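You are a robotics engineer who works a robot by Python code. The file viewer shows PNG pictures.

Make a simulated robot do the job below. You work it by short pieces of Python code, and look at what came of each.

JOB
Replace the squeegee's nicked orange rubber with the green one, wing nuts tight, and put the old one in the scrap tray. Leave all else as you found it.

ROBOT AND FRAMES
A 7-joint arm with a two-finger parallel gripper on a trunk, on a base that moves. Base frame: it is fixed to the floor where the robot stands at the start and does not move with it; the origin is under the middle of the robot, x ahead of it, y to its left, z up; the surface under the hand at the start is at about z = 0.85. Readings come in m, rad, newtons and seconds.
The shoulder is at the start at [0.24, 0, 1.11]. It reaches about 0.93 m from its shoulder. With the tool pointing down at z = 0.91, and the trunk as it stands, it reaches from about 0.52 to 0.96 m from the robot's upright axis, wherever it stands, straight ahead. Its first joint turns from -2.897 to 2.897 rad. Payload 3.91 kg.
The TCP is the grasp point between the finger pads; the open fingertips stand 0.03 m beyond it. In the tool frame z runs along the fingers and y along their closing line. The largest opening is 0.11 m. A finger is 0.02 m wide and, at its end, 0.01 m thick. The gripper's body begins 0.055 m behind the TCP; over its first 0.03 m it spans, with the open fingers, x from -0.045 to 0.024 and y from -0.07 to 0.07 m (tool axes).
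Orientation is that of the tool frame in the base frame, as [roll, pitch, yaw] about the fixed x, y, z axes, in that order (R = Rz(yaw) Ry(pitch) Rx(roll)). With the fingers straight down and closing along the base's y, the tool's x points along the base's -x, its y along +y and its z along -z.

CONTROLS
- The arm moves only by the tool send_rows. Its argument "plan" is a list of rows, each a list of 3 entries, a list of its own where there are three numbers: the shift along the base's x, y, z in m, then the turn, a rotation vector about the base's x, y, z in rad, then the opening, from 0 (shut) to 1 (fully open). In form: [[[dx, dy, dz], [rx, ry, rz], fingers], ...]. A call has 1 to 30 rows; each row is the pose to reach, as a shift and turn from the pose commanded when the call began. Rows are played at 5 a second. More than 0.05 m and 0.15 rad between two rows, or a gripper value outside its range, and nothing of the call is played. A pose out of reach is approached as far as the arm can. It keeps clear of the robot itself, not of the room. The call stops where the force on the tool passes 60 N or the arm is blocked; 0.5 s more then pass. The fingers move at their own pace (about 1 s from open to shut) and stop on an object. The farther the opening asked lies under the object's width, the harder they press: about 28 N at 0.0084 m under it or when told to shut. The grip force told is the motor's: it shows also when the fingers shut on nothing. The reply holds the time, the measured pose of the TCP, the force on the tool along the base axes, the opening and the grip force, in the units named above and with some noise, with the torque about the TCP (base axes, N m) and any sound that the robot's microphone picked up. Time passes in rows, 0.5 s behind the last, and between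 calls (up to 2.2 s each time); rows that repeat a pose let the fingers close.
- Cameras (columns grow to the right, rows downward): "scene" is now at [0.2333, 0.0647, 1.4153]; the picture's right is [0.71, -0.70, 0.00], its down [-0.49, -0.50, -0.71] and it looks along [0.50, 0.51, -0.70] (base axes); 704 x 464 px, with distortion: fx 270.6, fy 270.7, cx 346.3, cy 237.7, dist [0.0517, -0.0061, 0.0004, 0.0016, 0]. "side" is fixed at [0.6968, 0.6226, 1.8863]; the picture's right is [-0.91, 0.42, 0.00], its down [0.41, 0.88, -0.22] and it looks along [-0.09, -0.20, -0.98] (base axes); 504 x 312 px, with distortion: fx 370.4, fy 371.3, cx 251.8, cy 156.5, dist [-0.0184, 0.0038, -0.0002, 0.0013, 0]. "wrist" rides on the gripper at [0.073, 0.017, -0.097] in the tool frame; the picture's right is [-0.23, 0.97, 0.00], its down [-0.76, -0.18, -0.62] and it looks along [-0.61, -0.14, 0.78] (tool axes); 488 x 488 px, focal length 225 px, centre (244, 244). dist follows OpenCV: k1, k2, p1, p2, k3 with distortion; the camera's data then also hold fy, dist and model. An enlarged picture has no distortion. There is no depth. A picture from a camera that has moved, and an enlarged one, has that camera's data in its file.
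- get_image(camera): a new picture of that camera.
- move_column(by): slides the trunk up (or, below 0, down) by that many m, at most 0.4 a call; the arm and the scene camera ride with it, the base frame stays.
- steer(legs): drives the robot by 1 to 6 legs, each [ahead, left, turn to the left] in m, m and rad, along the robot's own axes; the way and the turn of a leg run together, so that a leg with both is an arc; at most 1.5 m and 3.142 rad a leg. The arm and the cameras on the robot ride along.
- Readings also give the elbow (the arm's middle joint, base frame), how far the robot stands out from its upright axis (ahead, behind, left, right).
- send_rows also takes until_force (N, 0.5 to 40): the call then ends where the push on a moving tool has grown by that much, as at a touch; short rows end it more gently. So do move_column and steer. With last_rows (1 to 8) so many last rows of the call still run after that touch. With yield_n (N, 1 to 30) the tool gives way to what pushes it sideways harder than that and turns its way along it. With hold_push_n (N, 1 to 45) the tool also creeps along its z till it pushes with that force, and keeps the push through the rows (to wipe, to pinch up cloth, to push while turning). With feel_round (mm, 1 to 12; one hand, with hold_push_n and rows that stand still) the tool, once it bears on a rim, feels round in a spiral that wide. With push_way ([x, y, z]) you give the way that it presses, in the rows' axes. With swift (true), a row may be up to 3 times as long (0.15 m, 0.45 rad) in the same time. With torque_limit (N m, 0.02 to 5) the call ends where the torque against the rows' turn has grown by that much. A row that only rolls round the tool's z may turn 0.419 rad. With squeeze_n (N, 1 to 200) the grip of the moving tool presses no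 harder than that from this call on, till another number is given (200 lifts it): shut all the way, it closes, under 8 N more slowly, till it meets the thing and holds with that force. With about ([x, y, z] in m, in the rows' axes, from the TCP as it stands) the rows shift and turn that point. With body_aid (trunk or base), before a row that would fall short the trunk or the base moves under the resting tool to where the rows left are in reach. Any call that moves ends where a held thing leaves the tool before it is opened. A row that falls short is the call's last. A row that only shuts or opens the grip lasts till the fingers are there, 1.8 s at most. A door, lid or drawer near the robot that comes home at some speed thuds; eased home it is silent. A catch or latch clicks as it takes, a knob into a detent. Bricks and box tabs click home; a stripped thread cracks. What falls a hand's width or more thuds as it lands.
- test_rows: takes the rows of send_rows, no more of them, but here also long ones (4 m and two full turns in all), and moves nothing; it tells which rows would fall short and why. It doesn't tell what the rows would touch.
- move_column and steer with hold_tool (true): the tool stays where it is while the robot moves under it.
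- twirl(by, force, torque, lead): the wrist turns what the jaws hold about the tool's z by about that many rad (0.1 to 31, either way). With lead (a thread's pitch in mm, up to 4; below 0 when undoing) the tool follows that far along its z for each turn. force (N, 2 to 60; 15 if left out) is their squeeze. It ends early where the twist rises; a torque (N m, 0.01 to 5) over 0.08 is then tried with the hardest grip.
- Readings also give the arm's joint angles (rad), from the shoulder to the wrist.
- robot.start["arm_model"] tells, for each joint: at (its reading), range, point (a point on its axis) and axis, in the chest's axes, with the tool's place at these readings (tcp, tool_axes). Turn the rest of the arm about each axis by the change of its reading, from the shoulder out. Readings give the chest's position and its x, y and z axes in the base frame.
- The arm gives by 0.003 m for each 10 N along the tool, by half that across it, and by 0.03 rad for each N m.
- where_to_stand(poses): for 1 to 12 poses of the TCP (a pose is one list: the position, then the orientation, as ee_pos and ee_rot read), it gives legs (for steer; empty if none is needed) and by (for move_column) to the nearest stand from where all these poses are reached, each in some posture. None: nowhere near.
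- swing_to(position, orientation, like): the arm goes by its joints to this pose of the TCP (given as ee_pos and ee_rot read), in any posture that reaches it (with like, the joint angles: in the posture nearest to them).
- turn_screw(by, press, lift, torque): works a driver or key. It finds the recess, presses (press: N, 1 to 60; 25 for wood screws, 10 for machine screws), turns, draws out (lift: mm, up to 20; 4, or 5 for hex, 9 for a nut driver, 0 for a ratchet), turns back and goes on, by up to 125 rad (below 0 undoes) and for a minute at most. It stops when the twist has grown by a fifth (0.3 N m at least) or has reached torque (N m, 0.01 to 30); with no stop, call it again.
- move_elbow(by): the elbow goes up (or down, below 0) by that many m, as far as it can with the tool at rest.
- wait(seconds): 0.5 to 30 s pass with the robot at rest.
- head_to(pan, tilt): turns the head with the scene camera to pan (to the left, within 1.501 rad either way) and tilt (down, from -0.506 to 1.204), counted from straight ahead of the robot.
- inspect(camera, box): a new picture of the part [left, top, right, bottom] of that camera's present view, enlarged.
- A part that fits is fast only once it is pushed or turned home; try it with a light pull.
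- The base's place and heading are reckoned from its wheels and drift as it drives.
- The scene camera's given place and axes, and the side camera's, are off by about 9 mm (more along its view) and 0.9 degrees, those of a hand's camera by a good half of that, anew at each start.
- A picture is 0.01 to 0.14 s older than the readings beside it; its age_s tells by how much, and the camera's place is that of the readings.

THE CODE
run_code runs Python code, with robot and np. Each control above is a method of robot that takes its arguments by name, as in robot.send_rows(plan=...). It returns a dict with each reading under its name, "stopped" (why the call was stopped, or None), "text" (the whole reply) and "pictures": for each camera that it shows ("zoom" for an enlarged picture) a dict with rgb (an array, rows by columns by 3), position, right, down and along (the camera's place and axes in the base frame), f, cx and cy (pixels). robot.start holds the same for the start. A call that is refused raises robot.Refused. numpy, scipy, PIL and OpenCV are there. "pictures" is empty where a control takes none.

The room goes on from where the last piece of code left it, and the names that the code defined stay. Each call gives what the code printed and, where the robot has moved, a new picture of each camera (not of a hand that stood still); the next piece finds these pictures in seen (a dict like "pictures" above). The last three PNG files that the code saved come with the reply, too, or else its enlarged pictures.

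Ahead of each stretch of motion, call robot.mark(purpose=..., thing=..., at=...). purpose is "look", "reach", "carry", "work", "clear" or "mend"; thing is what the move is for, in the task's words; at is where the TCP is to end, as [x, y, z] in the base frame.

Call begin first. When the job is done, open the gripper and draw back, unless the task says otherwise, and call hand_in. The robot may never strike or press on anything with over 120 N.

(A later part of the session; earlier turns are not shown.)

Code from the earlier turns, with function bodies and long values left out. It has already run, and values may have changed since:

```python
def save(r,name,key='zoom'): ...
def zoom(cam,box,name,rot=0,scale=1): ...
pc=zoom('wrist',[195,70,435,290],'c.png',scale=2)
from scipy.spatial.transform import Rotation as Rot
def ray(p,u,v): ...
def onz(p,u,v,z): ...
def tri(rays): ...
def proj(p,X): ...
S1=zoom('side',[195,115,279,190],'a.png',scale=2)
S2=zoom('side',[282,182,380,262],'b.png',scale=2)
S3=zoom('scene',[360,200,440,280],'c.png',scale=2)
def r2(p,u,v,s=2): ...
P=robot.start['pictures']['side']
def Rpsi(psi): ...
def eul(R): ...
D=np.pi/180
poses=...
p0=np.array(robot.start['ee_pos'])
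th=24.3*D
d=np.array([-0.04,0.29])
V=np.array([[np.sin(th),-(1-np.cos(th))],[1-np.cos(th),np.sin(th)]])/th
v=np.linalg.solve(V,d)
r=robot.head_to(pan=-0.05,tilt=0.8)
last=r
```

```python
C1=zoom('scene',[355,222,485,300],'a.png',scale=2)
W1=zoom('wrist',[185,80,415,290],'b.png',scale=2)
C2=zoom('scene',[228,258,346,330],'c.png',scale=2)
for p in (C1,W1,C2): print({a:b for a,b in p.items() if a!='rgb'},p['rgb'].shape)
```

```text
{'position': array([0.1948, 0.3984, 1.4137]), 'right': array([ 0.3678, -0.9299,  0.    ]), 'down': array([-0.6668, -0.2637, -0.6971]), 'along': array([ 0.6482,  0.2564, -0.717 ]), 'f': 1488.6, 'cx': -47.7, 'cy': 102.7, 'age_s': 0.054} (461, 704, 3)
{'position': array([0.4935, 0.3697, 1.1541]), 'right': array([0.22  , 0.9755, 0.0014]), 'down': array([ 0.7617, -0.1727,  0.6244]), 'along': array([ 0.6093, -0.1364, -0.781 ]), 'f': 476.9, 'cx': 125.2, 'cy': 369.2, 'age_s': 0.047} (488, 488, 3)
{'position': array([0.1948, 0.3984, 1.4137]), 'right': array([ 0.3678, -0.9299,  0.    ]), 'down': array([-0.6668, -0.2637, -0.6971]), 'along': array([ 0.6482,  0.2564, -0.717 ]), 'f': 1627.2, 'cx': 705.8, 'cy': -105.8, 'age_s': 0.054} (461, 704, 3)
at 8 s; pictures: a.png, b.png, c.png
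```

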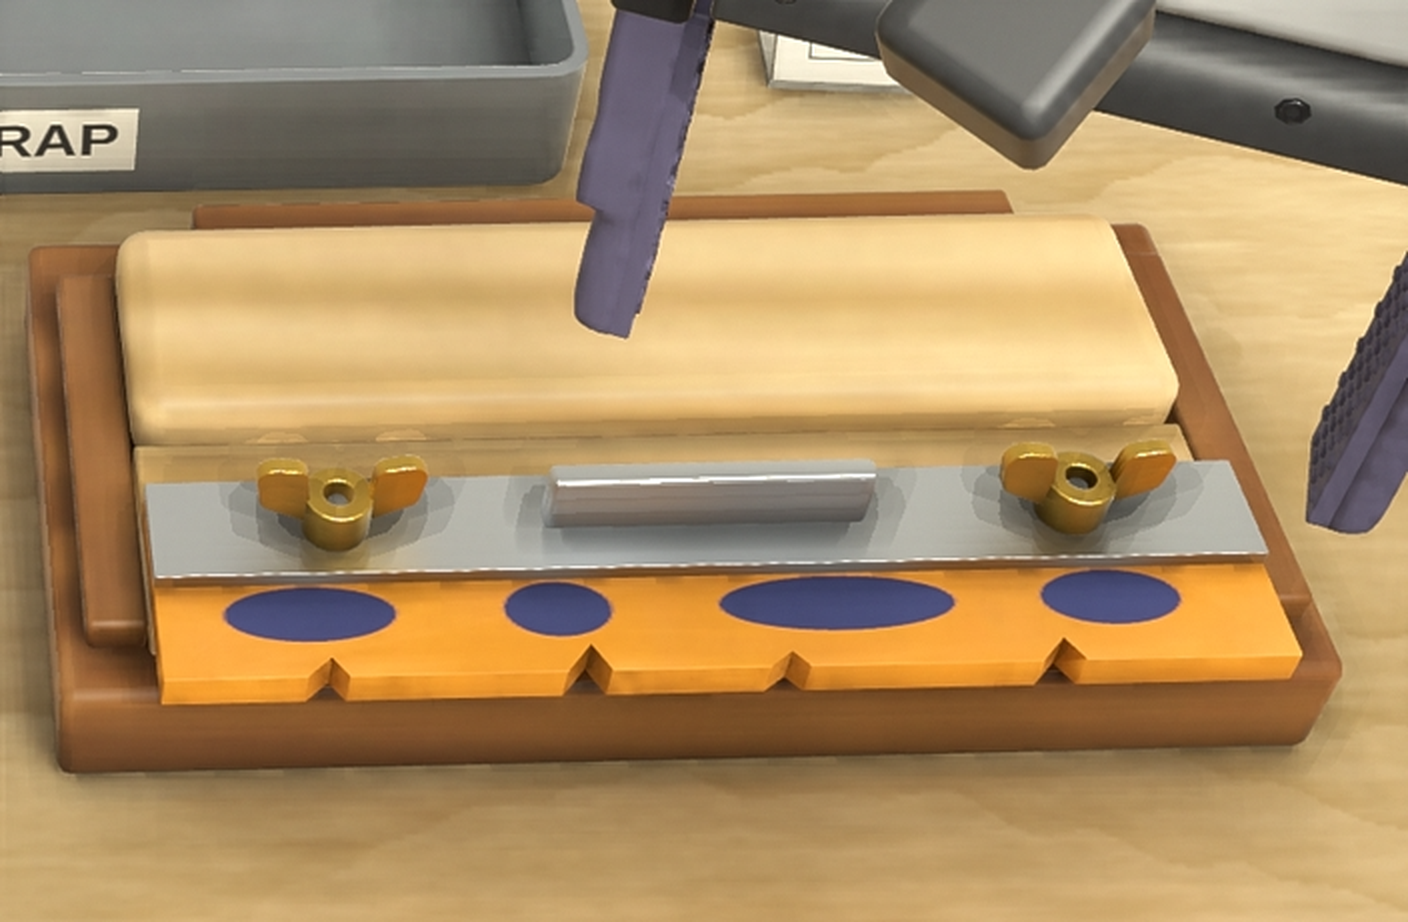

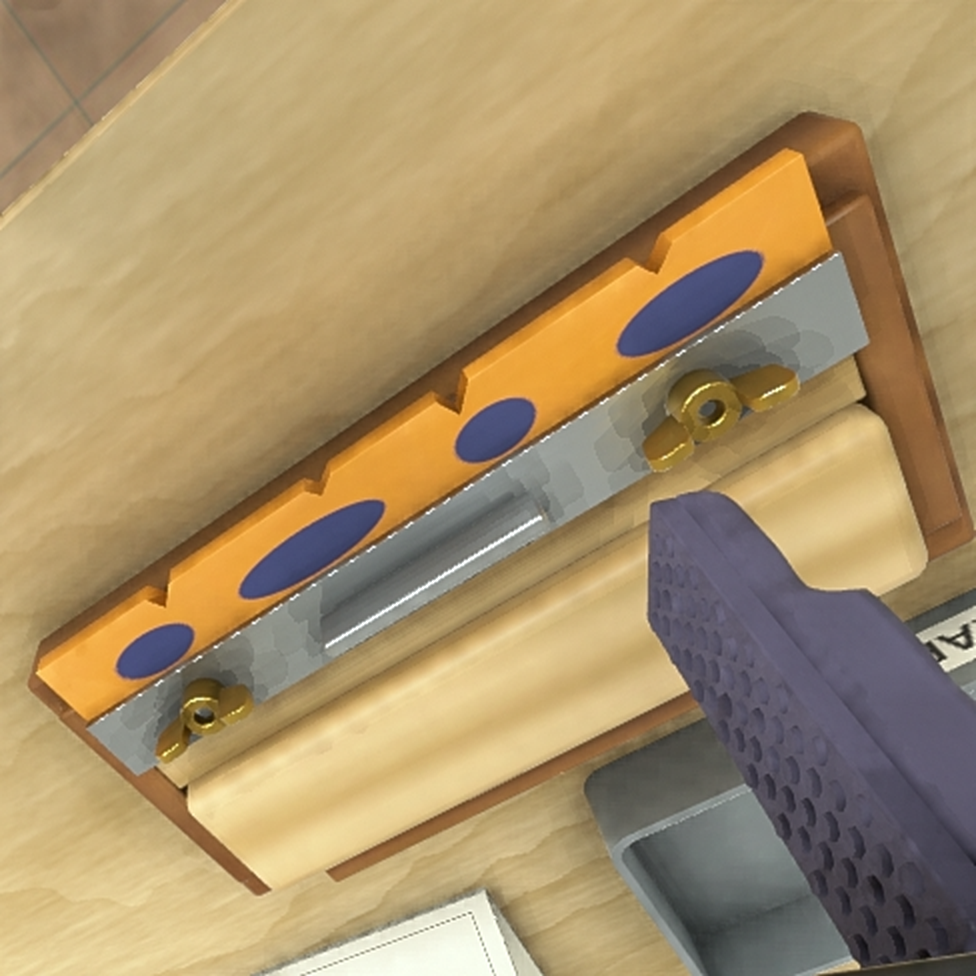

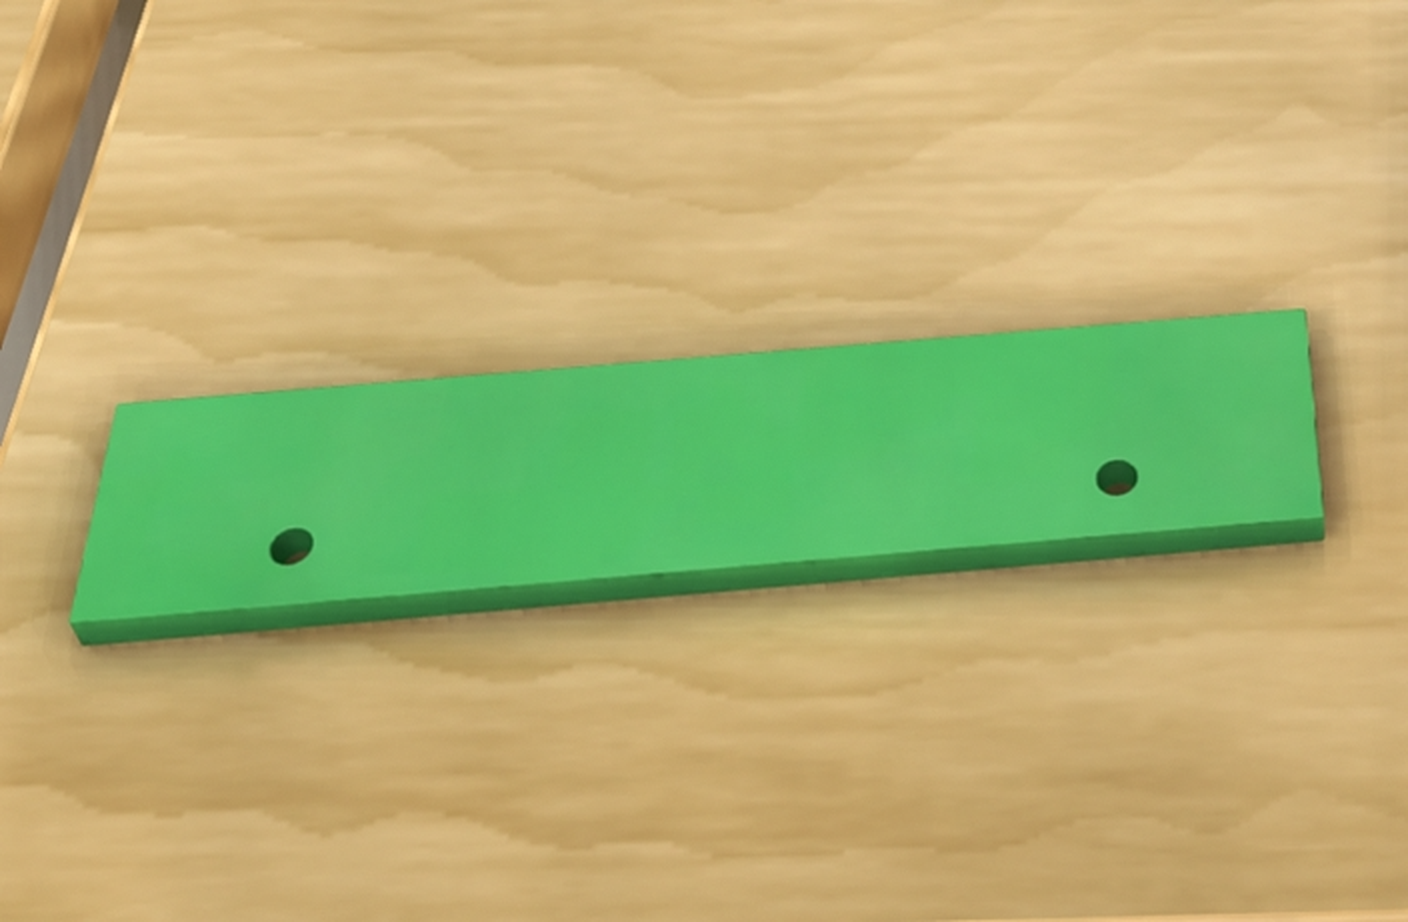

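```python
from scipy.optimize import least_squares
from scipy import ndimage as ndi
def blob(p,u,v,kind,s=2,rad=None):
    im=p['rgb'].astype(float);R_,G_,B_=im[...,0],im[...,1],im[...,2]
    if kind=='blue': m=(B_-R_)>-30; m&=(B_>G_+5)
    elif kind=='hole':
        u0,v0=int(u/s),int(v/s); loc=G_[max(0,v0-30):v0+30,max(0,u0-30):u0+30]; m=G_<0.72*np.median(loc)
    lab,n=ndi.label(m); l=lab[int(round(v/s)),int(round(u/s))]
    if l==0: print('no blob',u,v); return (u/s-.25,v/s-.25)
    mm=ndi.binary_fill_holes(lab==l); ys,xs=np.nonzero(mm)
    return (xs.mean(),ys.mean())
VIEWS={}; OBS=[]
def addview(name,p,cam,epoch=1): VIEWS[name]=dict(p=p,cam=cam,epoch=epoch)
def addobs(view,d,s=2,sig=0.7):
    for k,(u,v) in d.items():
        p=VIEWS[view]['p']
        if k[0]=='e' and k[1].isdigit(): uv=blob(p,u,v,'blue',s); sg=0.5
        elif k.startswith('gh'): uv=blob(p,u,v,'hole',s); sg=0.5
        else: uv=((u+.5)/s-.5,(v+.5)/s-.5); sg=sig
        OBS.append((view,k,np.array(uv),sg))
addview('S1',S1,'side',0);addview('S2',S2,'side',0);addview('S3',S3,'scene',0);addview('W0',pc,'wrist',0)
addview('C1',C1,'scene');addview('C2',C2,'scene');addview('W1',W1,'wrist')
addobs('S1',dict(nA=(296,163),nB=(668,483),snr=(237,70),sfr=(186,126),snl=(789,541),sfl=(735,600),e1=(334,122),e2=(466,236),e3=(603,352),e4=(725,458),rnr=(289,22),rnl=(834,486)))
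addobs('W0',dict(nA=(200,708),nB=(706,398),snr=(85,720),sfr=(132,768),snl=(836,240),sfl=(862,329),e1=(152,645),e2=(308,542),e3=(490,422),e4=(686,293),rnr=(38,668),rnl=(802,143)))
addobs('S3',dict(nA=(658,499),snr=(813,622),sfr=(838,543),e1=(644,615),rnr=(786,710)))
addobs('C1',dict(nA=(1078,476),nB=(337,491),snr=(1268,552),sfr=(1229,460),snl=(155,577),sfl=(146,484),e1=(1111,596),e2=(837,602),e3=(558,608),e4=(310,614),rnr=(1301,656),rnl=(160,681)))
addobs('W1',dict(nA=(203,713),nB=(711,409),snr=(86,727),sfr=(137,775),snl=(838,252),sfl=(868,342),e1=(155,651),e2=(312,550),e3=(495,430),e4=(690,303),rnr=(37,672),rnl=(803,155)))
addobs('S2',dict(gh1=(327,140),gh2=(703,419),gnr=(256,46),gfr=(175,157),gfl=(739,577),gnl=(818,462)))
addobs('C2',dict(gh1=(1117,478),gh2=(291,546),gnr=(1323,517),gfr=(1306,309),gfl=(117,404),gnl=(71,623)))
CAL=dict(wrist=np.zeros(6),scene=np.zeros(6),side=np.zeros(6),drift=np.zeros(3))
def fixcam(p,cam,epoch=1,cal=None,extra=None):
    cal=cal or CAL
    Rm=np.stack([p['right'],p['down'],p['along']],1); U,_,Vt=np.linalg.svd(Rm); Rm=U@Vt
    e=cal[cam] if extra is None else cal[cam]+extra
    pos=p['position']+Rm@e[:3]; Rm=Rm@Rot.from_rotvec(e[3:]).as_matrix()
    if epoch==0 or cam=='side':
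        dx,dy,dt=cal['drift']; Z=Rot.from_euler('z',dt).as_matrix(); c=np.array([0.63,0.4,0])
        pos=Z@(pos-c)+c+[dx,dy,0]; Rm=Z@Rm
    q=dict(p); q.update(position=pos,right=Rm[:,0],down=Rm[:,1],along=Rm[:,2]); return q
PTS={}
def BA(extra_res=None,verbose=True):
    names=sorted({o[1] for o in OBS if sum(1 for q in OBS if q[1]==o[1])>1})
    wv=[k for k,v in VIEWS.items() if v['cam']=='wrist']
    for n in names:
        if n not in PTS: PTS[n]=tri([ray(fixcam(VIEWS[v]['p'],VIEWS[v]['cam'],VIEWS[v]['epoch']),*uv) for v,k,uv,s in OBS if k==n])[0]
    x0=np.concatenate([CAL['wrist'],CAL['scene'],CAL['side'],CAL['drift'],np.zeros(6*len(wv))]+[PTS[n] for n in names])
    o0=21+6*len(wv)
    def unpack(x):
        cal=dict(wrist=x[:6],scene=x[6:12],side=x[12:18],drift=x[18:21])
        ex={k:x[21+6*i:27+6*i] for i,k in enumerate(wv)}
        return cal,ex,{n:x[o0+3*i:o0+3*i+3] for i,n in enumerate(names)}
    def f(x):
        cal,ex,pts=unpack(x)
        cams={k:fixcam(v['p'],v['cam'],v['epoch'],cal,ex.get(k)) for k,v in VIEWS.items()}
        res=[(proj(cams[v],pts[k])-uv)/s for v,k,uv,s in OBS if k in pts]
        res+=[cal['wrist']/np.array([.003,.003,.005,.006,.006,.006]),cal['scene']/np.array([.006,.006,.009,.01,.01,.01]),cal['side']/np.array([.006,.006,.009,.01,.01,.01]),cal['drift']/np.array([.02,.02,.03])]
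        res+=[e/np.array([.0003]*3+[.001]*3) for e in ex.values()]
        if extra_res: res+=extra_res(pts,cal)
        return np.concatenate([np.atleast_1d(a) for a in res])
    sol=least_squares(f,x0,x_scale=0.001,loss='soft_l1',f_scale=2)
    cal,ex,pts=unpack(sol.x); CAL.update({k:v.copy() for k,v in cal.items()}); PTS.update({k:v.copy() for k,v in pts.items()})
    cov=np.linalg.pinv(sol.jac.T@sol.jac); sd=np.sqrt(np.diag(cov))
    if verbose:
        print('rms',np.sqrt(np.mean(sol.fun**2)),CAL)
        for i,n in enumerate(names): print(n,pts[n],'sd mm',(sd[o0+3*i:o0+3*i+3]*1000).round(1))
        i=0
        for v,k,uv,s in OBS:
            if k in pts:
                if np.abs(sol.fun[i:i+2]).max()>2.5: print(' big',v,k,sol.fun[i:i+2]*s)
                i+=2
    return ex
def level(pts,cal):
    res=[]
    for grp in (['snr','sfr','snl','sfl'],['e1','e2','e3','e4','rnr','rnl'],['nA','nB'],['gh1','gh2','gnr','gfr','gfl','gnl']):
        z=np.array([pts[k][2] for k in grp if k in pts]); res.append((z-z.mean())/0.0002)
    return res
BA(level)
print(np.linalg.norm(PTS['nA']-PTS['nB']),np.linalg.norm(PTS['gh1']-PTS['gh2']),np.linalg.norm(PTS['snr']-PTS['snl']),np.linalg.norm(PTS['snr']-PTS['sfr']),np.linalg.norm(PTS['gnr']-PTS['gfr']))
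```

```text
rms 0.5759752525460832 {'wrist': array([-0.0021,  0.0004,  0.001 ,  0.0057,  0.0008,  0.0053]), 'scene': array([-0.001 , -0.0013,  0.0002,  0.0015, -0.0017, -0.0004]), 'side': array([ 0.0041, -0.0018,  0.0029,  0.0029,  0.0088,  0.0022]), 'drift': array([ 0.0025, -0.0093, -0.0061])}
e1 [0.6465 0.3029 0.9016] sd mm [2.  2.  3.9]
e2 [0.6234 0.357  0.9016] sd mm [2.1 1.9 3.9]
e3 [0.6    0.4117 0.9016] sd mm [2.2 1.9 3.9]
e4 [0.5789 0.4606 0.9017] sd mm [2.3 2.  3.9]
gfl [0.441  0.7776 0.8606] sd mm [3.5 3.6 4.1]
gfr [0.5503 0.5649 0.8605] sd mm [2.7 2.4 4.1]
gh1 [0.4994 0.5837 0.8606] sd mm [2.9 2.5 4.1]
gh2 [0.4264 0.7259 0.8606] sd mm [3.5 3.3 4.1]
gnl [0.3972 0.7552 0.8605] sd mm [3.7 3.5 4.1]
gnr [0.5063 0.5425 0.8605] sd mm [2.8 2.4 4.1]
nA [0.6639 0.315  0.9165] sd mm [1.9 2.  3.9]
nB [0.6009 0.462  0.9165] sd mm [2.2 2.  3.9]
rnl [0.5517 0.4842 0.9015] sd mm [2.5 2.1 3.9]
rnr [0.6458 0.2642 0.9016] sd mm [2.  2.1 3.9]
sfl [0.5969 0.5034 0.9054] sd mm [2.3 2.1 3.9]
sfr [0.6912 0.2836 0.9054] sd mm [1.9 2.  3.9]
snl [0.5737 0.4933 0.9053] sd mm [2.4 2.1 3.9]
snr [0.6679 0.2736 0.9053] sd mm [1.9 2.1 3.9]
0.1598496214084374 0.15979267364734676 0.23907293758973835 0.025419883163975008 0.0493607771801936
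at 8 s; pictures: none, as the robot has not moved
```

```python
def frame():
    global E,N,Cc,ANG
    e=(PTS['nB']-PTS['nA'])+(PTS['snl']-PTS['snr'])+(PTS['sfl']-PTS['sfr']); e[2]=0; E=e/np.linalg.norm(e); N=np.array([E[1],-E[0],0]); Cc=(PTS['nA']+PTS['nB'])/2; Cc[2]=np.mean([PTS[k][2] for k in ('snr','snl','sfr','sfl')])
    ANG=np.arctan2(E[1],E[0])
frame()
def loc(X): d=np.array(X)-Cc; return np.array([d@N,d@E,d[2]])*1000
def onplane(p,u,v,n,X0,s=2):
    o,d=ray(p,(u+.5)/s-.5,(v+.5)/s-.5); return o+d*((X0-o)@n)/(d@n)
def V_(k): return fixcam(VIEWS[k]['p'],VIEWS[k]['cam'],VIEWS[k]['epoch'])
print(ANG/D,Cc)
for k in PTS: print(k,loc(PTS[k]).round(1))
c=V_('C1')
for n,uv in [('handle top front',(1178,385)),('handle top back',(1110,218)),('flat back',(1175,425)),('rubber bottom',(1295,678))]:
    print(n,loc(onplane(c,*uv,E,Cc-0.12*E)).round(1))
s3=V_('S3')
for n,uv in [('handle top front',(865,480)),('handle top back',(903,345)),('flat back',(850,522)),('rubber bottom',(782,737)),('flat front',(806,668))]:
    print(n,loc(onplane(s3,*uv,E,Cc-0.12*E)).round(1))
print('flat back left',loc(tri([r2(c,135,447),r2(V_('W1'),864,398)])[0]))
print('flat back right',loc(tri([r2(c,1175,425),r2(V_('W1'),185,789),r2(V_('S1'),148,186),r2(s3,850,522)])[0]))
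for n,uv in [('wingL top',(285,463)),('wingL tip up',(258,473)),('wingL tip low',(260,497)),('wingR tip up',(428,470)),('wingR tip low',(424,493)),('hubL',(306,497)),('hubR',(368,493)),('rib top l',(552,473)),('rib top r',(875,468))]:
    print(n,loc(onplane(c,*uv,N,Cc)).round(1))
for uv in [(551,527),(866,519)]: print('rib foot',loc(onplane(c,*uv,np.array([0,0,1.]),Cc)).round(1))
for uv in [(400,249),(560,386),(407,245),(396,256),(556,393),(565,381)]: print('rib top side',loc(onplane(V_('S1'),*uv,np.array([0,0,1.]),Cc+[0,0,.015])).round(1))
for uv in [(256,121),(335,195),(626,442),(709,518)]: print('wing side',loc(onplane(V_('S1'),*uv,np.array([0,0,1.]),Cc+[0,0,.018])).round(1))
print('green bottom',onplane(V_('C2'),1324,539,np.array([.89,.456,0]),PTS['gnr']))
Z1=zoom('scene',[374,255,394,273],'a.png',scale=2)
Z2=zoom('wrist',[325,145,380,190],'b.png',scale=2)
```

```text
113.20984757308544 [0.6324 0.3885 0.9053]
e1 [-20.7 -84.2  -3.8]
e2 [-20.7 -25.4  -3.7]
e3 [-20.7  34.1  -3.8]
e4 [-20.8  87.4  -3.6]
gfl [-22.6 433.  -44.8]
gfr [ -5.9 194.5 -44.8]
gh1 [-45.3 231.8 -44.7]
gh2 [-56.3 391.2 -44.8]
gnl [-71.6 429.7 -44.8]
gnr [-55.1 191.2 -44.8]
nA [ -0.  -79.9  11.2]
nB [ 0.  79.9 11.1]
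rnl [-36.5 119.8  -3.8]
rnr [ -36.6 -119.5   -3.8]
sfl [ 12.7 119.6   0. ]
sfr [  12.8 -119.6    0.1]
snl [-12.7 119.5  -0. ]
snr [ -12.7 -119.6   -0. ]
handle top front [  40.8 -120.    -7.3]
handle top back [  92.5 -120.    -5.8]
flat back [  35.6 -120.   -15.2]
rubber bottom [ -38.  -120.   -10.5]
handle top front [  53.2 -120.   -17.5]
handle top back [  74.6 -120.     7.7]
flat back [  31.7 -120.   -11.2]
rubber bottom [ -32.1 -120.   -17.4]
flat front [  -3.5 -120.   -24.9]
flat back left [ 34.9643 119.2671 -13.3198]
flat back right [  35.2335 -119.1135  -13.9764]
wingL top [-0.  92.2 21.7]
wingL tip up [-0.  97.6 18.5]
wingL tip low [ 0.  96.5 10.4]
wingR tip up [-0.  61.5 18.3]
wingR tip low [-0.  61.4 10.5]
hubL [-0.  86.6 10. ]
hubR [ 0.  73.4 11. ]
rib top l [ 0.  34.8 16.4]
rib top r [ -0.  -34.4  15.7]
rib foot [-1.7 32.8  0. ]
rib foot [ -1.4 -35.8   0. ]
rib top side [ -0.3 -34.6  15. ]
rib top side [-0.4 33.9 15. ]
rib top side [ -2.8 -33.8  15. ]
rib top side [  2.3 -34.   15. ]
rib top side [ 2.1 34.5 15. ]
rib top side [-2.7 34.1 15. ]
wing side [ -0.9 -97.7  18. ]
wing side [  0.6 -61.8  18. ]
wing side [-0.1 62.1 18. ]
wing side [ 1.  97.8 18. ]
green bottom [0.5064 0.5425 0.8524]
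at 8 s; pictures: a.png, b.png
```

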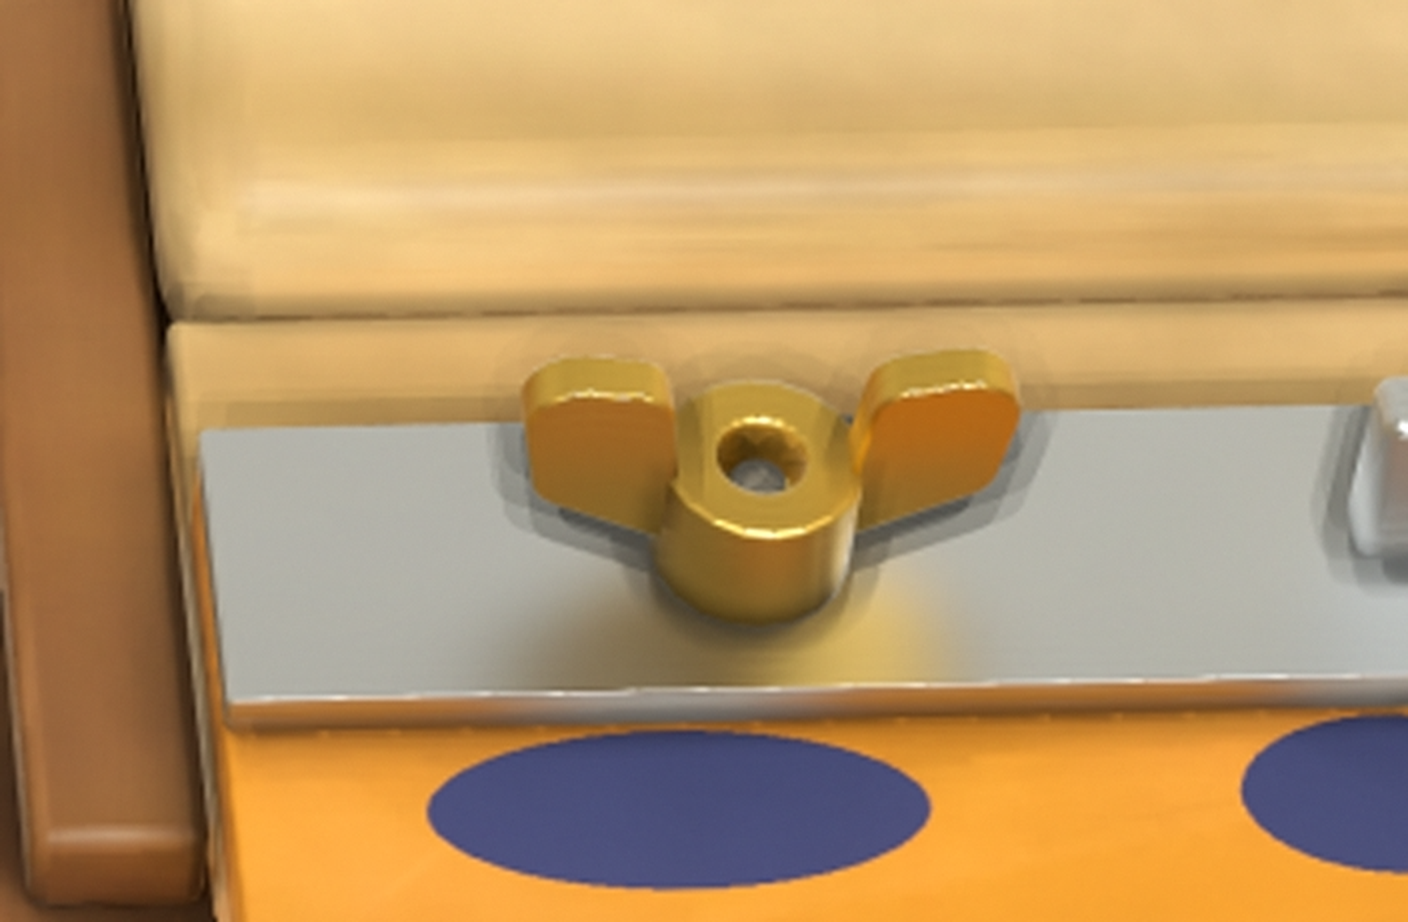

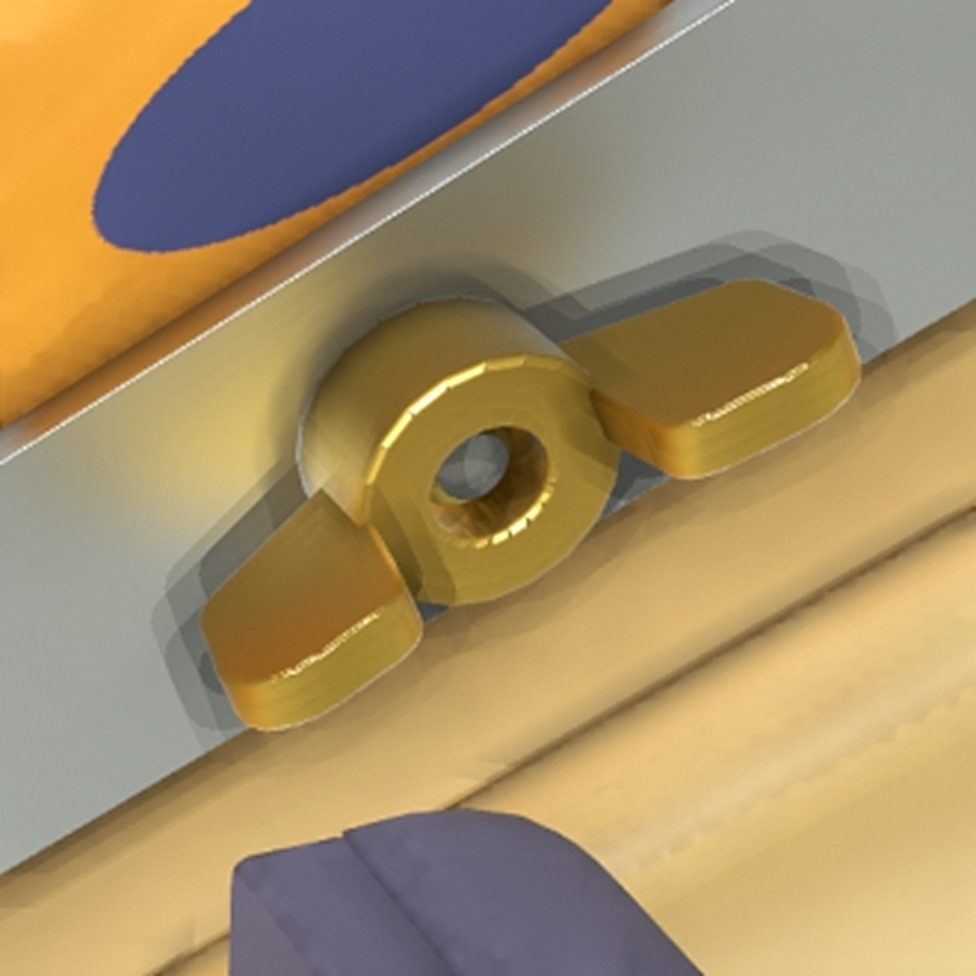

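```python
import math
ST=dict(p=np.array(last['ee_pos']),psi=None,g=1.0)
def psi_of(r,near):
    R=Rot.from_euler('xyz',r['ee_rot']).as_matrix(); a=np.arctan2(-R[1,0],-R[0,0]); return a+2*np.pi*round((near-a)/(2*np.pi))
def tilt_of(r):
    R=Rot.from_euler('xyz',r['ee_rot']).as_matrix(); return R[:2,2]
ST['psi']=psi_of(last,0)
LOG=[]
def show(r,tag=''):
    global last
    last=r; LOG.append((tag,{k:v for k,v in r.items() if k not in('pictures',)},dict(ST)))
    p=np.array(r['ee_pos']); F=np.array(r['contact_force'])
    extra=[l for l in r['text'].split('\n') if not any(l.startswith(k) for k in ('t:','ee_','contact_force','ft_torque','width','finger_force','joint angles','elbow','trunk travel','robot x','stands out','chest','head pan'))]
    print(f"{tag} t={r['t']} loc={loc(p).round(1)} err={((p-ST['p'])*1000).round(1)} psi={psi_of(r,ST['psi'])/D:.1f}/{ST['psi']/D:.1f} tilt={(tilt_of(r)*1000).round(0)} F(nez)={np.array([F@N,F@E,F[2]]).round(1)} T={r['ft_torque']} w={r['width']} ff={r['finger_force']} j7={r['joint angles'][6]} stop={r['stopped']}",*extra)
def rows_of(way):
    return [[(np.array(p)-ST['p']).tolist(),[0,0,float(a-ST['psi'])],float(g)] for p,a,g in way]
def play(way,tag='',**kw):
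    r=robot.send_rows(plan=rows_of(way),**kw)
    if r['stopped'] is None: ST.update(p=np.array(way[-1][0],float),psi=way[-1][1],g=way[-1][2])
    else: ST.update(p=np.array(r['ee_pos']),psi=psi_of(r,ST['psi'] if 'near' not in kw else kw['near']),g=way[-1][2])
    show(r,tag); return r
def line(p1,a1=None,g1=None,step=0.03,astep=0.14,n=None,frm=None,ease=False):
    p0,a0,g0=frm or (ST['p'],ST['psi'],ST['g'])
    p1=np.array(p1,float); a1=a0 if a1 is None else a1; g1=g0 if g1 is None else g1
    n=n or max(1,math.ceil(max(np.linalg.norm(p1-p0)/step,abs(a1-a0)/astep)))
    out=[]
    for i in range(1,n+1):
        s=i/n; sp=(s*s*(3-2*s)) if ease else s
        out.append((p0+(p1-p0)*sp,a0+(a1-a0)*s,g0+(g1-g0)*s))
    return out
def W_(n,e,z): return Cc+N*n/1000+E*e/1000+np.array([0,0,z/1000])
PSI0=ANG-2*np.pi; PSI1=ANG-np.pi
w1=line(W_(-30,-70,125),-115*D,0.7)
w2=line(W_(0,-80,70),PSI0,0.42,frm=w1[-1])
print(robot.test_rows(plan=rows_of([w1[-1],w2[-1],(W_(0,-80,33),PSI0,.42),(W_(0,-80,33),PSI0+np.pi/2,.42),(W_(0,-80,33),PSI1,.42)]))['text'])
robot.mark(purpose='reach',thing='right wing nut',at=W_(0,-80,33).tolist())
r=play(w1,'in1')
Wa=robot.get_image(camera='wrist')['pictures']['wrist']
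def box_around(p,pts,m=20):
    uv=np.array([proj(p,x) for x in pts]); H,Wd=p['rgb'].shape[:2]
    return [int(max(0,uv[:,0].min()-m)),int(max(0,uv[:,1].min()-m)),int(min(Wd,uv[:,0].max()+m)),int(min(H,uv[:,1].max()+m))]
W2=zoom('wrist',box_around(Wa,[PTS[k] for k in ('e1','e2','nA','snr','sfr','rnr','e3')]),'a.png',scale=2)
```

```text
every row is in reach
in1 t=11.7 loc=[-31.  -71.  124.2] err=[-0.5 -1.3 -0.8] psi=-115.4/-115.0 tilt=[-1.  2.] F(nez)=[ 0.1  0.6 -0.5] T=[0.02, 0.07, -0.02] w=0.0771 ff=0.0 j7=-0.403 stop=None joints allow a turn about the tool's z of: [0.524, -2.618]
at 12 s; pictures: scene, wrist, side, a.png
```

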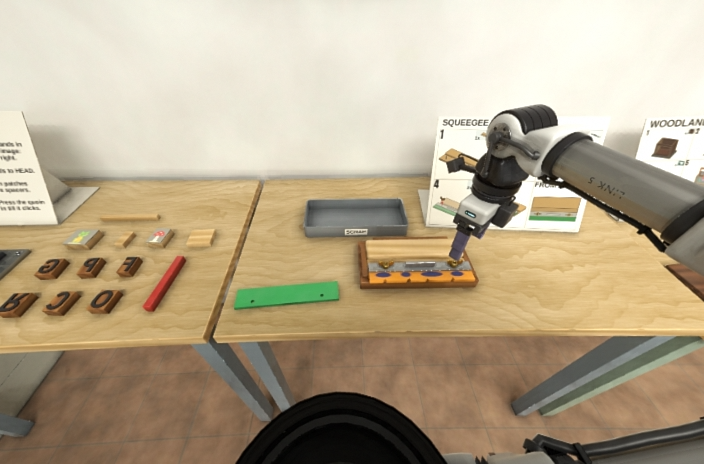

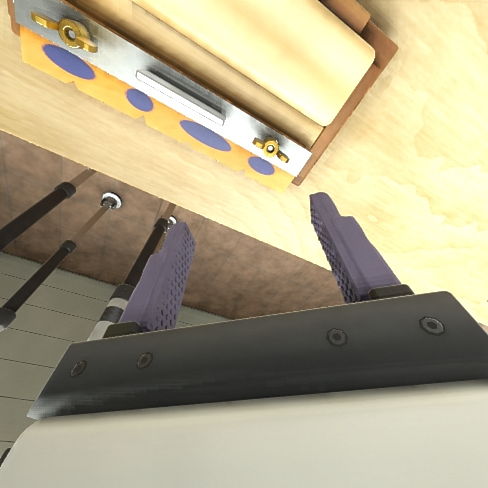

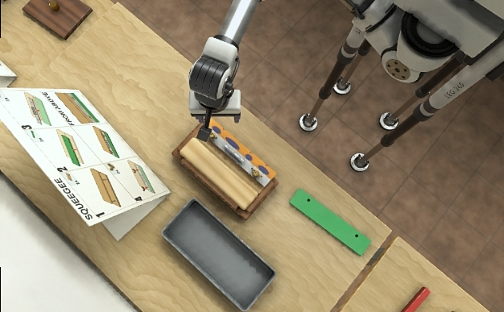

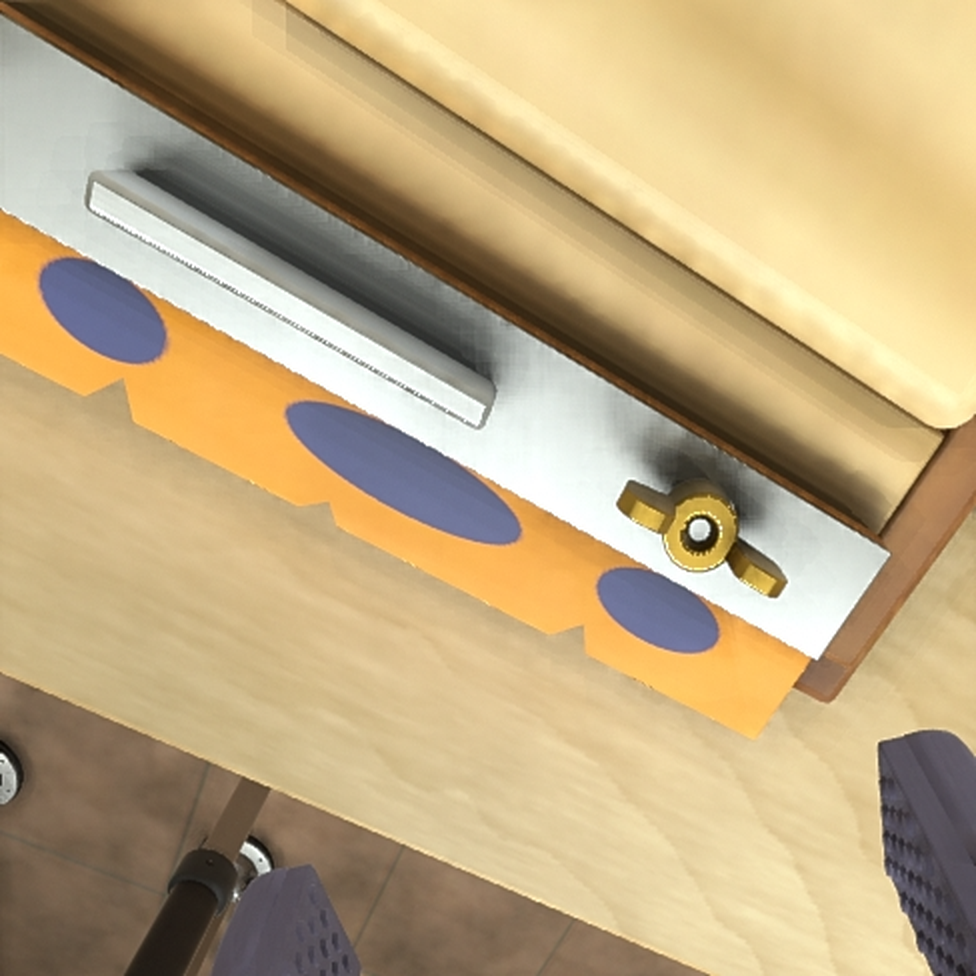

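```python
W2b=zoom('wrist',[5,0,165,125],'b.png',scale=2)
print(robot.test_rows(plan=rows_of(w2))['text'])
r=play(w2,'in2')
Wb=robot.get_image(camera='wrist')['pictures']['wrist']
W3=zoom('wrist',box_around(Wb,[PTS[k] for k in ('e1','e2','nA','snr','sfr','rnr','e3')]),'c.png',scale=2)
```

```text
every row is in reach
in2 t=15.8 loc=[  0.1 -81.3  68.6] err=[ 0.6 -1.2 -1.4] psi=-247.2/-246.8 tilt=[-1.  5.] F(nez)=[-0.7 -0.3  0.1] T=[0.01, -0.01, -0.03] w=0.0454 ff=0.1 j7=1.855 stop=None joints allow a turn about the tool's z of: [0.698, -4.887]
at 16 s; pictures: scene, wrist, side, b.png, c.png
```

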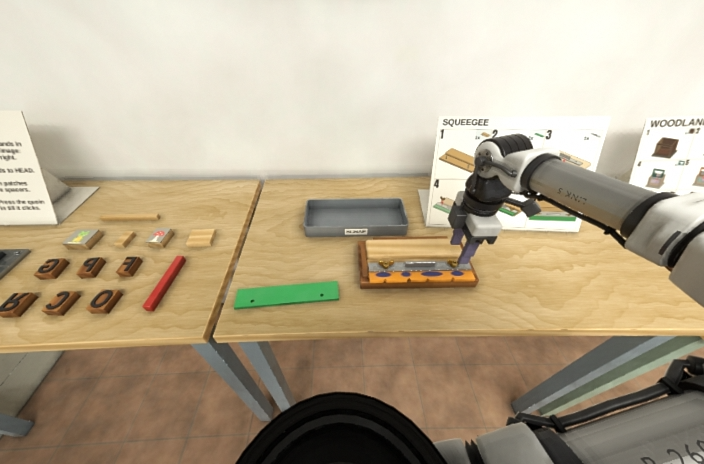

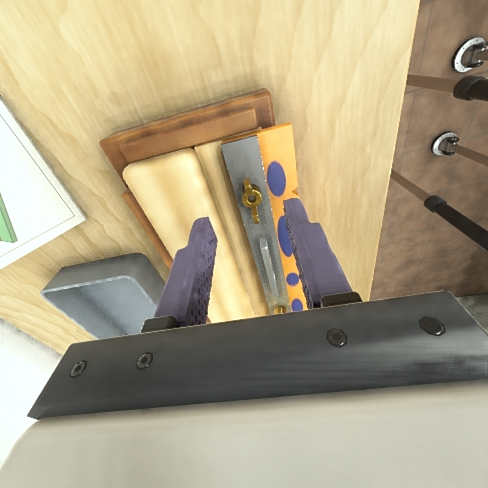

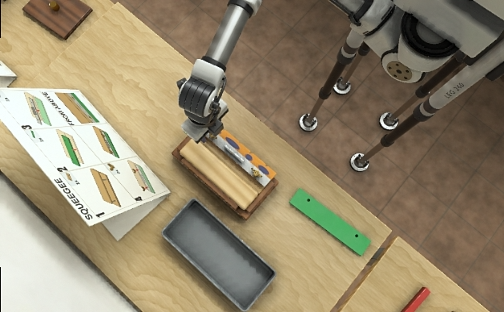

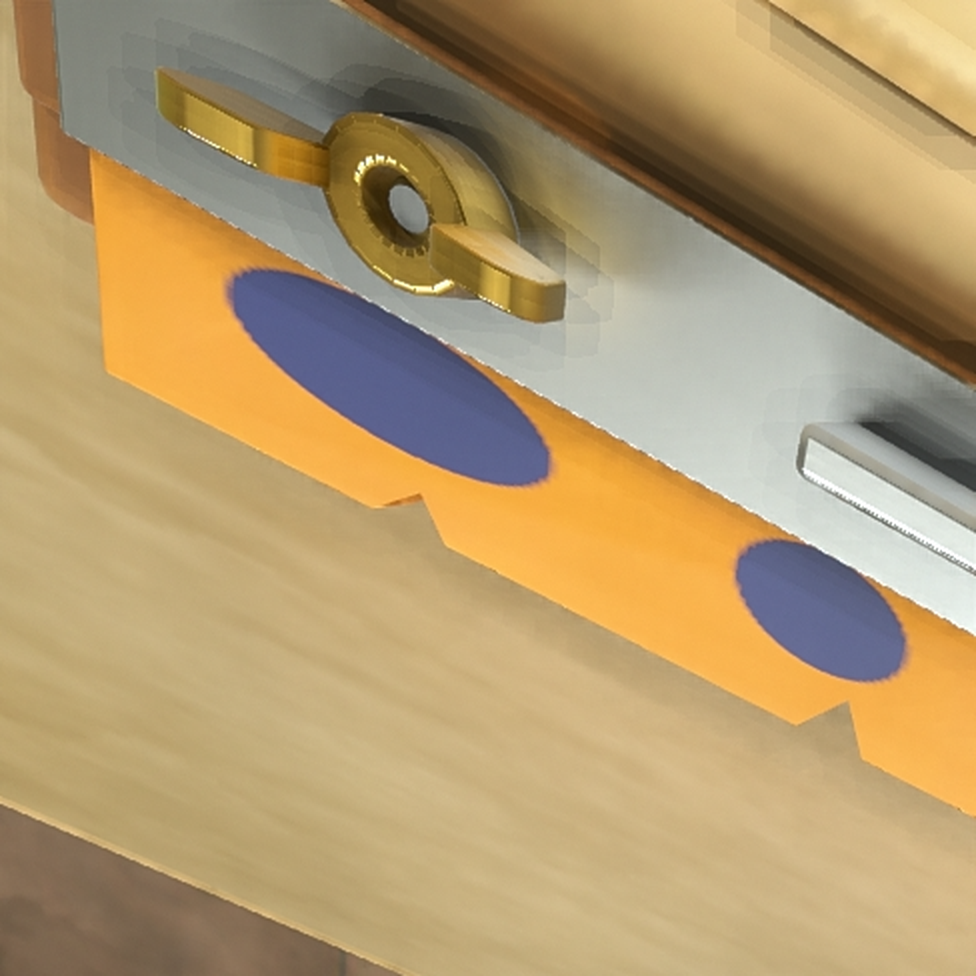

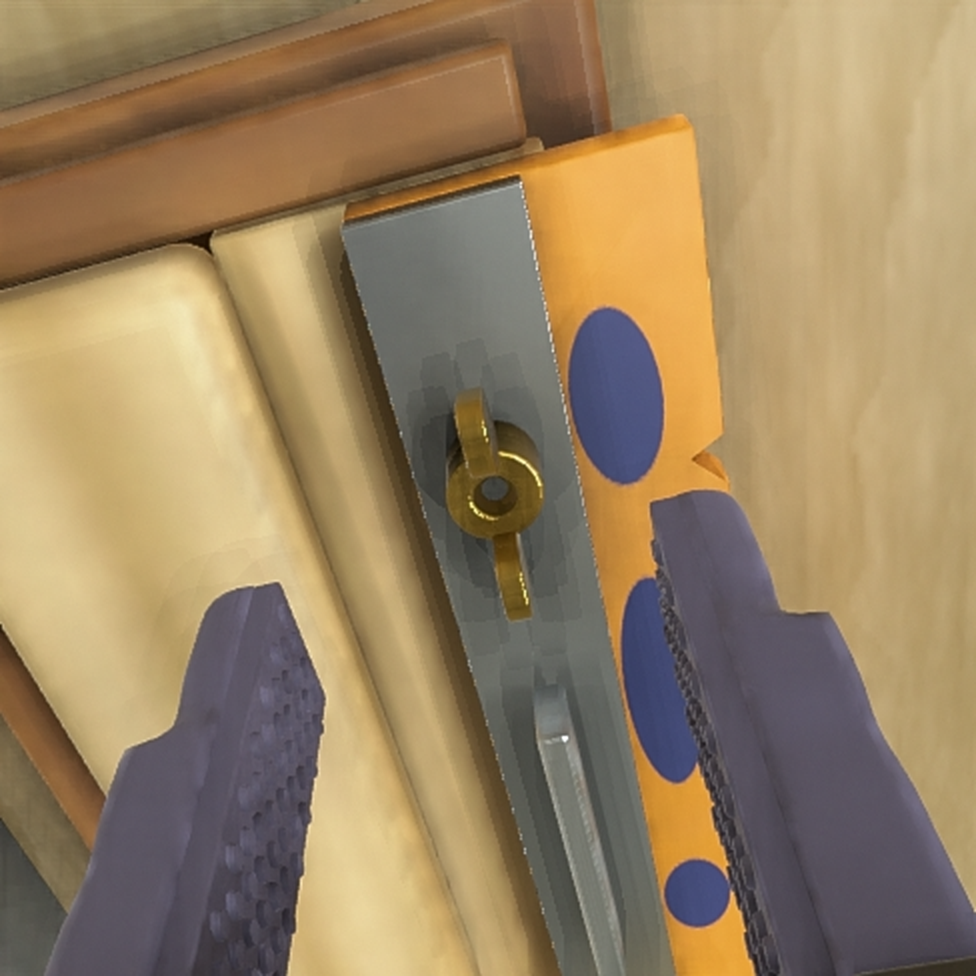

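```python
def blob(p,u,v,kind,s=2,rad=None):
    im=p['rgb'].astype(float);R_,G_,B_=im[...,0],im[...,1],im[...,2]
    if kind=='blue': m=(B_-R_)>-65; m&=(B_>G_-25); m&=(ndi.binary_dilation(B_>G_+12,iterations=1))
    elif kind=='hole':
        u0,v0=int(u/s),int(v/s); lo=G_[max(0,v0-30):v0+30,max(0,u0-30):u0+30]; m=G_<0.72*np.median(lo)
    lab,n=ndi.label(m); l=lab[int(round(v/s)),int(round(u/s))]
    if l==0: print('no blob',u,v); return (u/s-.25,v/s-.25)
    mm=ndi.binary_fill_holes(lab==l); ys,xs=np.nonzero(mm)
    d=p['along'][None]+((xs-p['cx'])/p['f'])[:,None]*p['right']+((ys-p['cy'])/p['f'])[:,None]*p['down']
    X=d/(-d[:,2:3]); w=1/np.abs(d[:,2])**3
    Xc=(X*w[:,None]).sum(0)/w.sum()
    return tuple(proj(p,p['position']+Xc))
# redo blobs
for i,(v,k,uv,s) in enumerate(OBS):
    if k[0]=='e' and k[1].isdigit(): OBS[i]=(v,k,np.array(blob(VIEWS[v]['p'],uv[0],uv[1],'blue',1)),s)
addview('W2',W2,'wrist');addview('W2b',W2b,'wrist');addview('W3',W3,'wrist')
addobs('W2',dict(nA=(697,533),snr=(820,659),sfr=(890,553),rnr=(755,739),e1=(658,610),e2=(404,472),e3=(102,310)))
addobs('W2b',dict(nB=(395,202),snl=(63,131),rnl=(106,370),e4=(388,376),e3=(820,610)))
addobs('W3',dict(nA=(494,494),snr=(522,182),sfr=(343,229),rnr=(693,126),e1=(616,395),e3=(696,893)))
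BA(level); frame(); print(ANG/D,Cc)
for k in PTS: print(k,loc(PTS[k]).round(1))
print(loc(last['ee_pos']))
```

```text
rms 0.5938701132571719 {'wrist': array([-0.0023, -0.0038, -0.0031, -0.004 , -0.0028,  0.0067]), 'scene': array([-0.0015, -0.0008, -0.0061,  0.0006, -0.003 , -0.0015]), 'side': array([ 0.0041, -0.0012, -0.0031,  0.0054,  0.0108,  0.0014]), 'drift': array([ 0.0023, -0.0091, -0.0049])}
e1 [0.644  0.3019 0.9027] sd mm [0.2 0.3 3.8]
e2 [0.6207 0.356  0.9027] sd mm [0.3 0.2 3.8]
e3 [0.597  0.4112 0.9027] sd mm [0.3 0.3 3.8]
e4 [0.5759 0.4601 0.9027] sd mm [0.4 0.4 3.8]
gfl [0.4366 0.7787 0.8614] sd mm [1.4 1.5 3.9]
gfr [0.5469 0.565  0.8614] sd mm [0.8 0.7 3.9]
gh1 [0.4956 0.5839 0.8614] sd mm [0.9 0.8 3.9]
gh2 [0.4221 0.7267 0.8614] sd mm [1.3 1.4 3.9]
gnl [0.3926 0.7562 0.8613] sd mm [1.4 1.5 3.9]
gnr [0.5027 0.5425 0.8614] sd mm [0.8 0.7 3.9]
nA [0.6616 0.3141 0.9171] sd mm [0.3 0.3 3.8]
nB [0.5982 0.4619 0.917 ] sd mm [0.4 0.4 3.8]
rnl [0.5484 0.4837 0.9025] sd mm [0.5 0.5 3.8]
rnr [0.6435 0.2627 0.9025] sd mm [0.3 0.3 3.8]
sfl [0.5939 0.5032 0.9063] sd mm [0.6 0.5 3.8]
sfr [0.6891 0.2825 0.9064] sd mm [0.3 0.3 3.8]
snl [0.5705 0.4932 0.9063] sd mm [0.5 0.5 3.8]
snr [0.6656 0.2723 0.9063] sd mm [0.3 0.3 3.8]
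113.27951111937418 [0.6299 0.388  0.9063]
e1 [-21.1 -84.6  -3.7]
e2 [-21.1 -25.7  -3.6]
e3 [-21.1  34.3  -3.6]
e4 [-21.1  87.6  -3.6]
gfl [-23.2 435.3 -44.9]
gfr [ -6.3 195.4 -45. ]
gh1 [-46.  233.  -44.9]
gh2 [-57.1 393.3 -44.9]
gnl [-72.5 432.  -45. ]
gnr [-55.9 192.2 -45. ]
nA [ -0.1 -80.4  10.8]
nB [ 0.1 80.4 10.7]
rnl [-37.  120.2  -3.8]
rnr [ -37.1 -120.4   -3.9]
sfl [ 12.5 120.1  -0. ]
sfr [  12.6 -120.3    0. ]
snl [-13.  120.1   0. ]
snr [ -13.  -120.3   -0. ]
[  2.4278 -81.8155  67.5654]
at 16 s; pictures: none, as the robot has not moved
```

```python
def toolT(r): return np.array(r['ee_pos']),Rot.from_euler('xyz',r['ee_rot']).as_matrix()
# nominal wrist camera in tool frame from start
p0,R0=toolT(robot.start); w0=robot.start['pictures']['wrist']
def camtool(p,r):
    t,R=toolT(r); return R.T@(p['position']-t),R.T@np.stack([p['right'],p['down'],p['along']],1)
print(camtool(w0,robot.start)); print(camtool(W3,last))
rr=robot.get_image(camera='wrist'); print(rr.keys()); print(rr['text'])
CT_p,CT_R=camtool(W3,last)
def intool(p):
    q=dict(p); q.update(position=np.array([0.073,0.017,-0.097]),right=CT_R[:,0],down=CT_R[:,1],along=CT_R[:,2]); return fixcam(q,'wrist')
obsR=[(W3,(651,503),0.0454),(W1,(650,504),0.11),(W2,(879,743),0.0771),(pc,(583,523),0.11)]
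rs=[]
for p,uv,w in obsR:
    o,d=r2(intool(p),*uv); rs.append((o-np.array([0,w/2,0]),d))
print(tri(rs))
o,d=r2(intool(W3),279,583); rs.append((o+np.array([0,0.0454/2,0]),d)); print(tri(rs))
F1=zoom('wrist',[170,180,330,290],'a.png',scale=2)
F2=zoom('scene',[430,220,500,290],'b.png',scale=2)
```

```text
(array([ 0.0741,  0.0183, -0.0959]), array([[-0.2269, -0.7613, -0.6075],
       [ 0.9739, -0.1782, -0.1405],
       [-0.0012, -0.6235,  0.7819]]))
(array([ 0.0731,  0.016 , -0.0975]), array([[-0.2259, -0.7614, -0.6076],
       [ 0.9741, -0.1774, -0.14  ],
       [-0.0011, -0.6236,  0.7817]]))
dict_keys(['stopped', 'text', 'taken', 'pictures'])
taken
(array([0.0095, 0.0017, 0.0258]), [7.219983204834284e-05, 5.82249987260869e-05, 7.916783817771474e-05, 0.00011627788962957432])
(array([0.0117, 0.0007, 0.0218]), [0.0007452795228412169, 0.00036137406027476036, 0.0001504312526269675, 0.0002660675196161893, 0.00038373368533307976])
at 16 s; pictures: a.png, b.png
```

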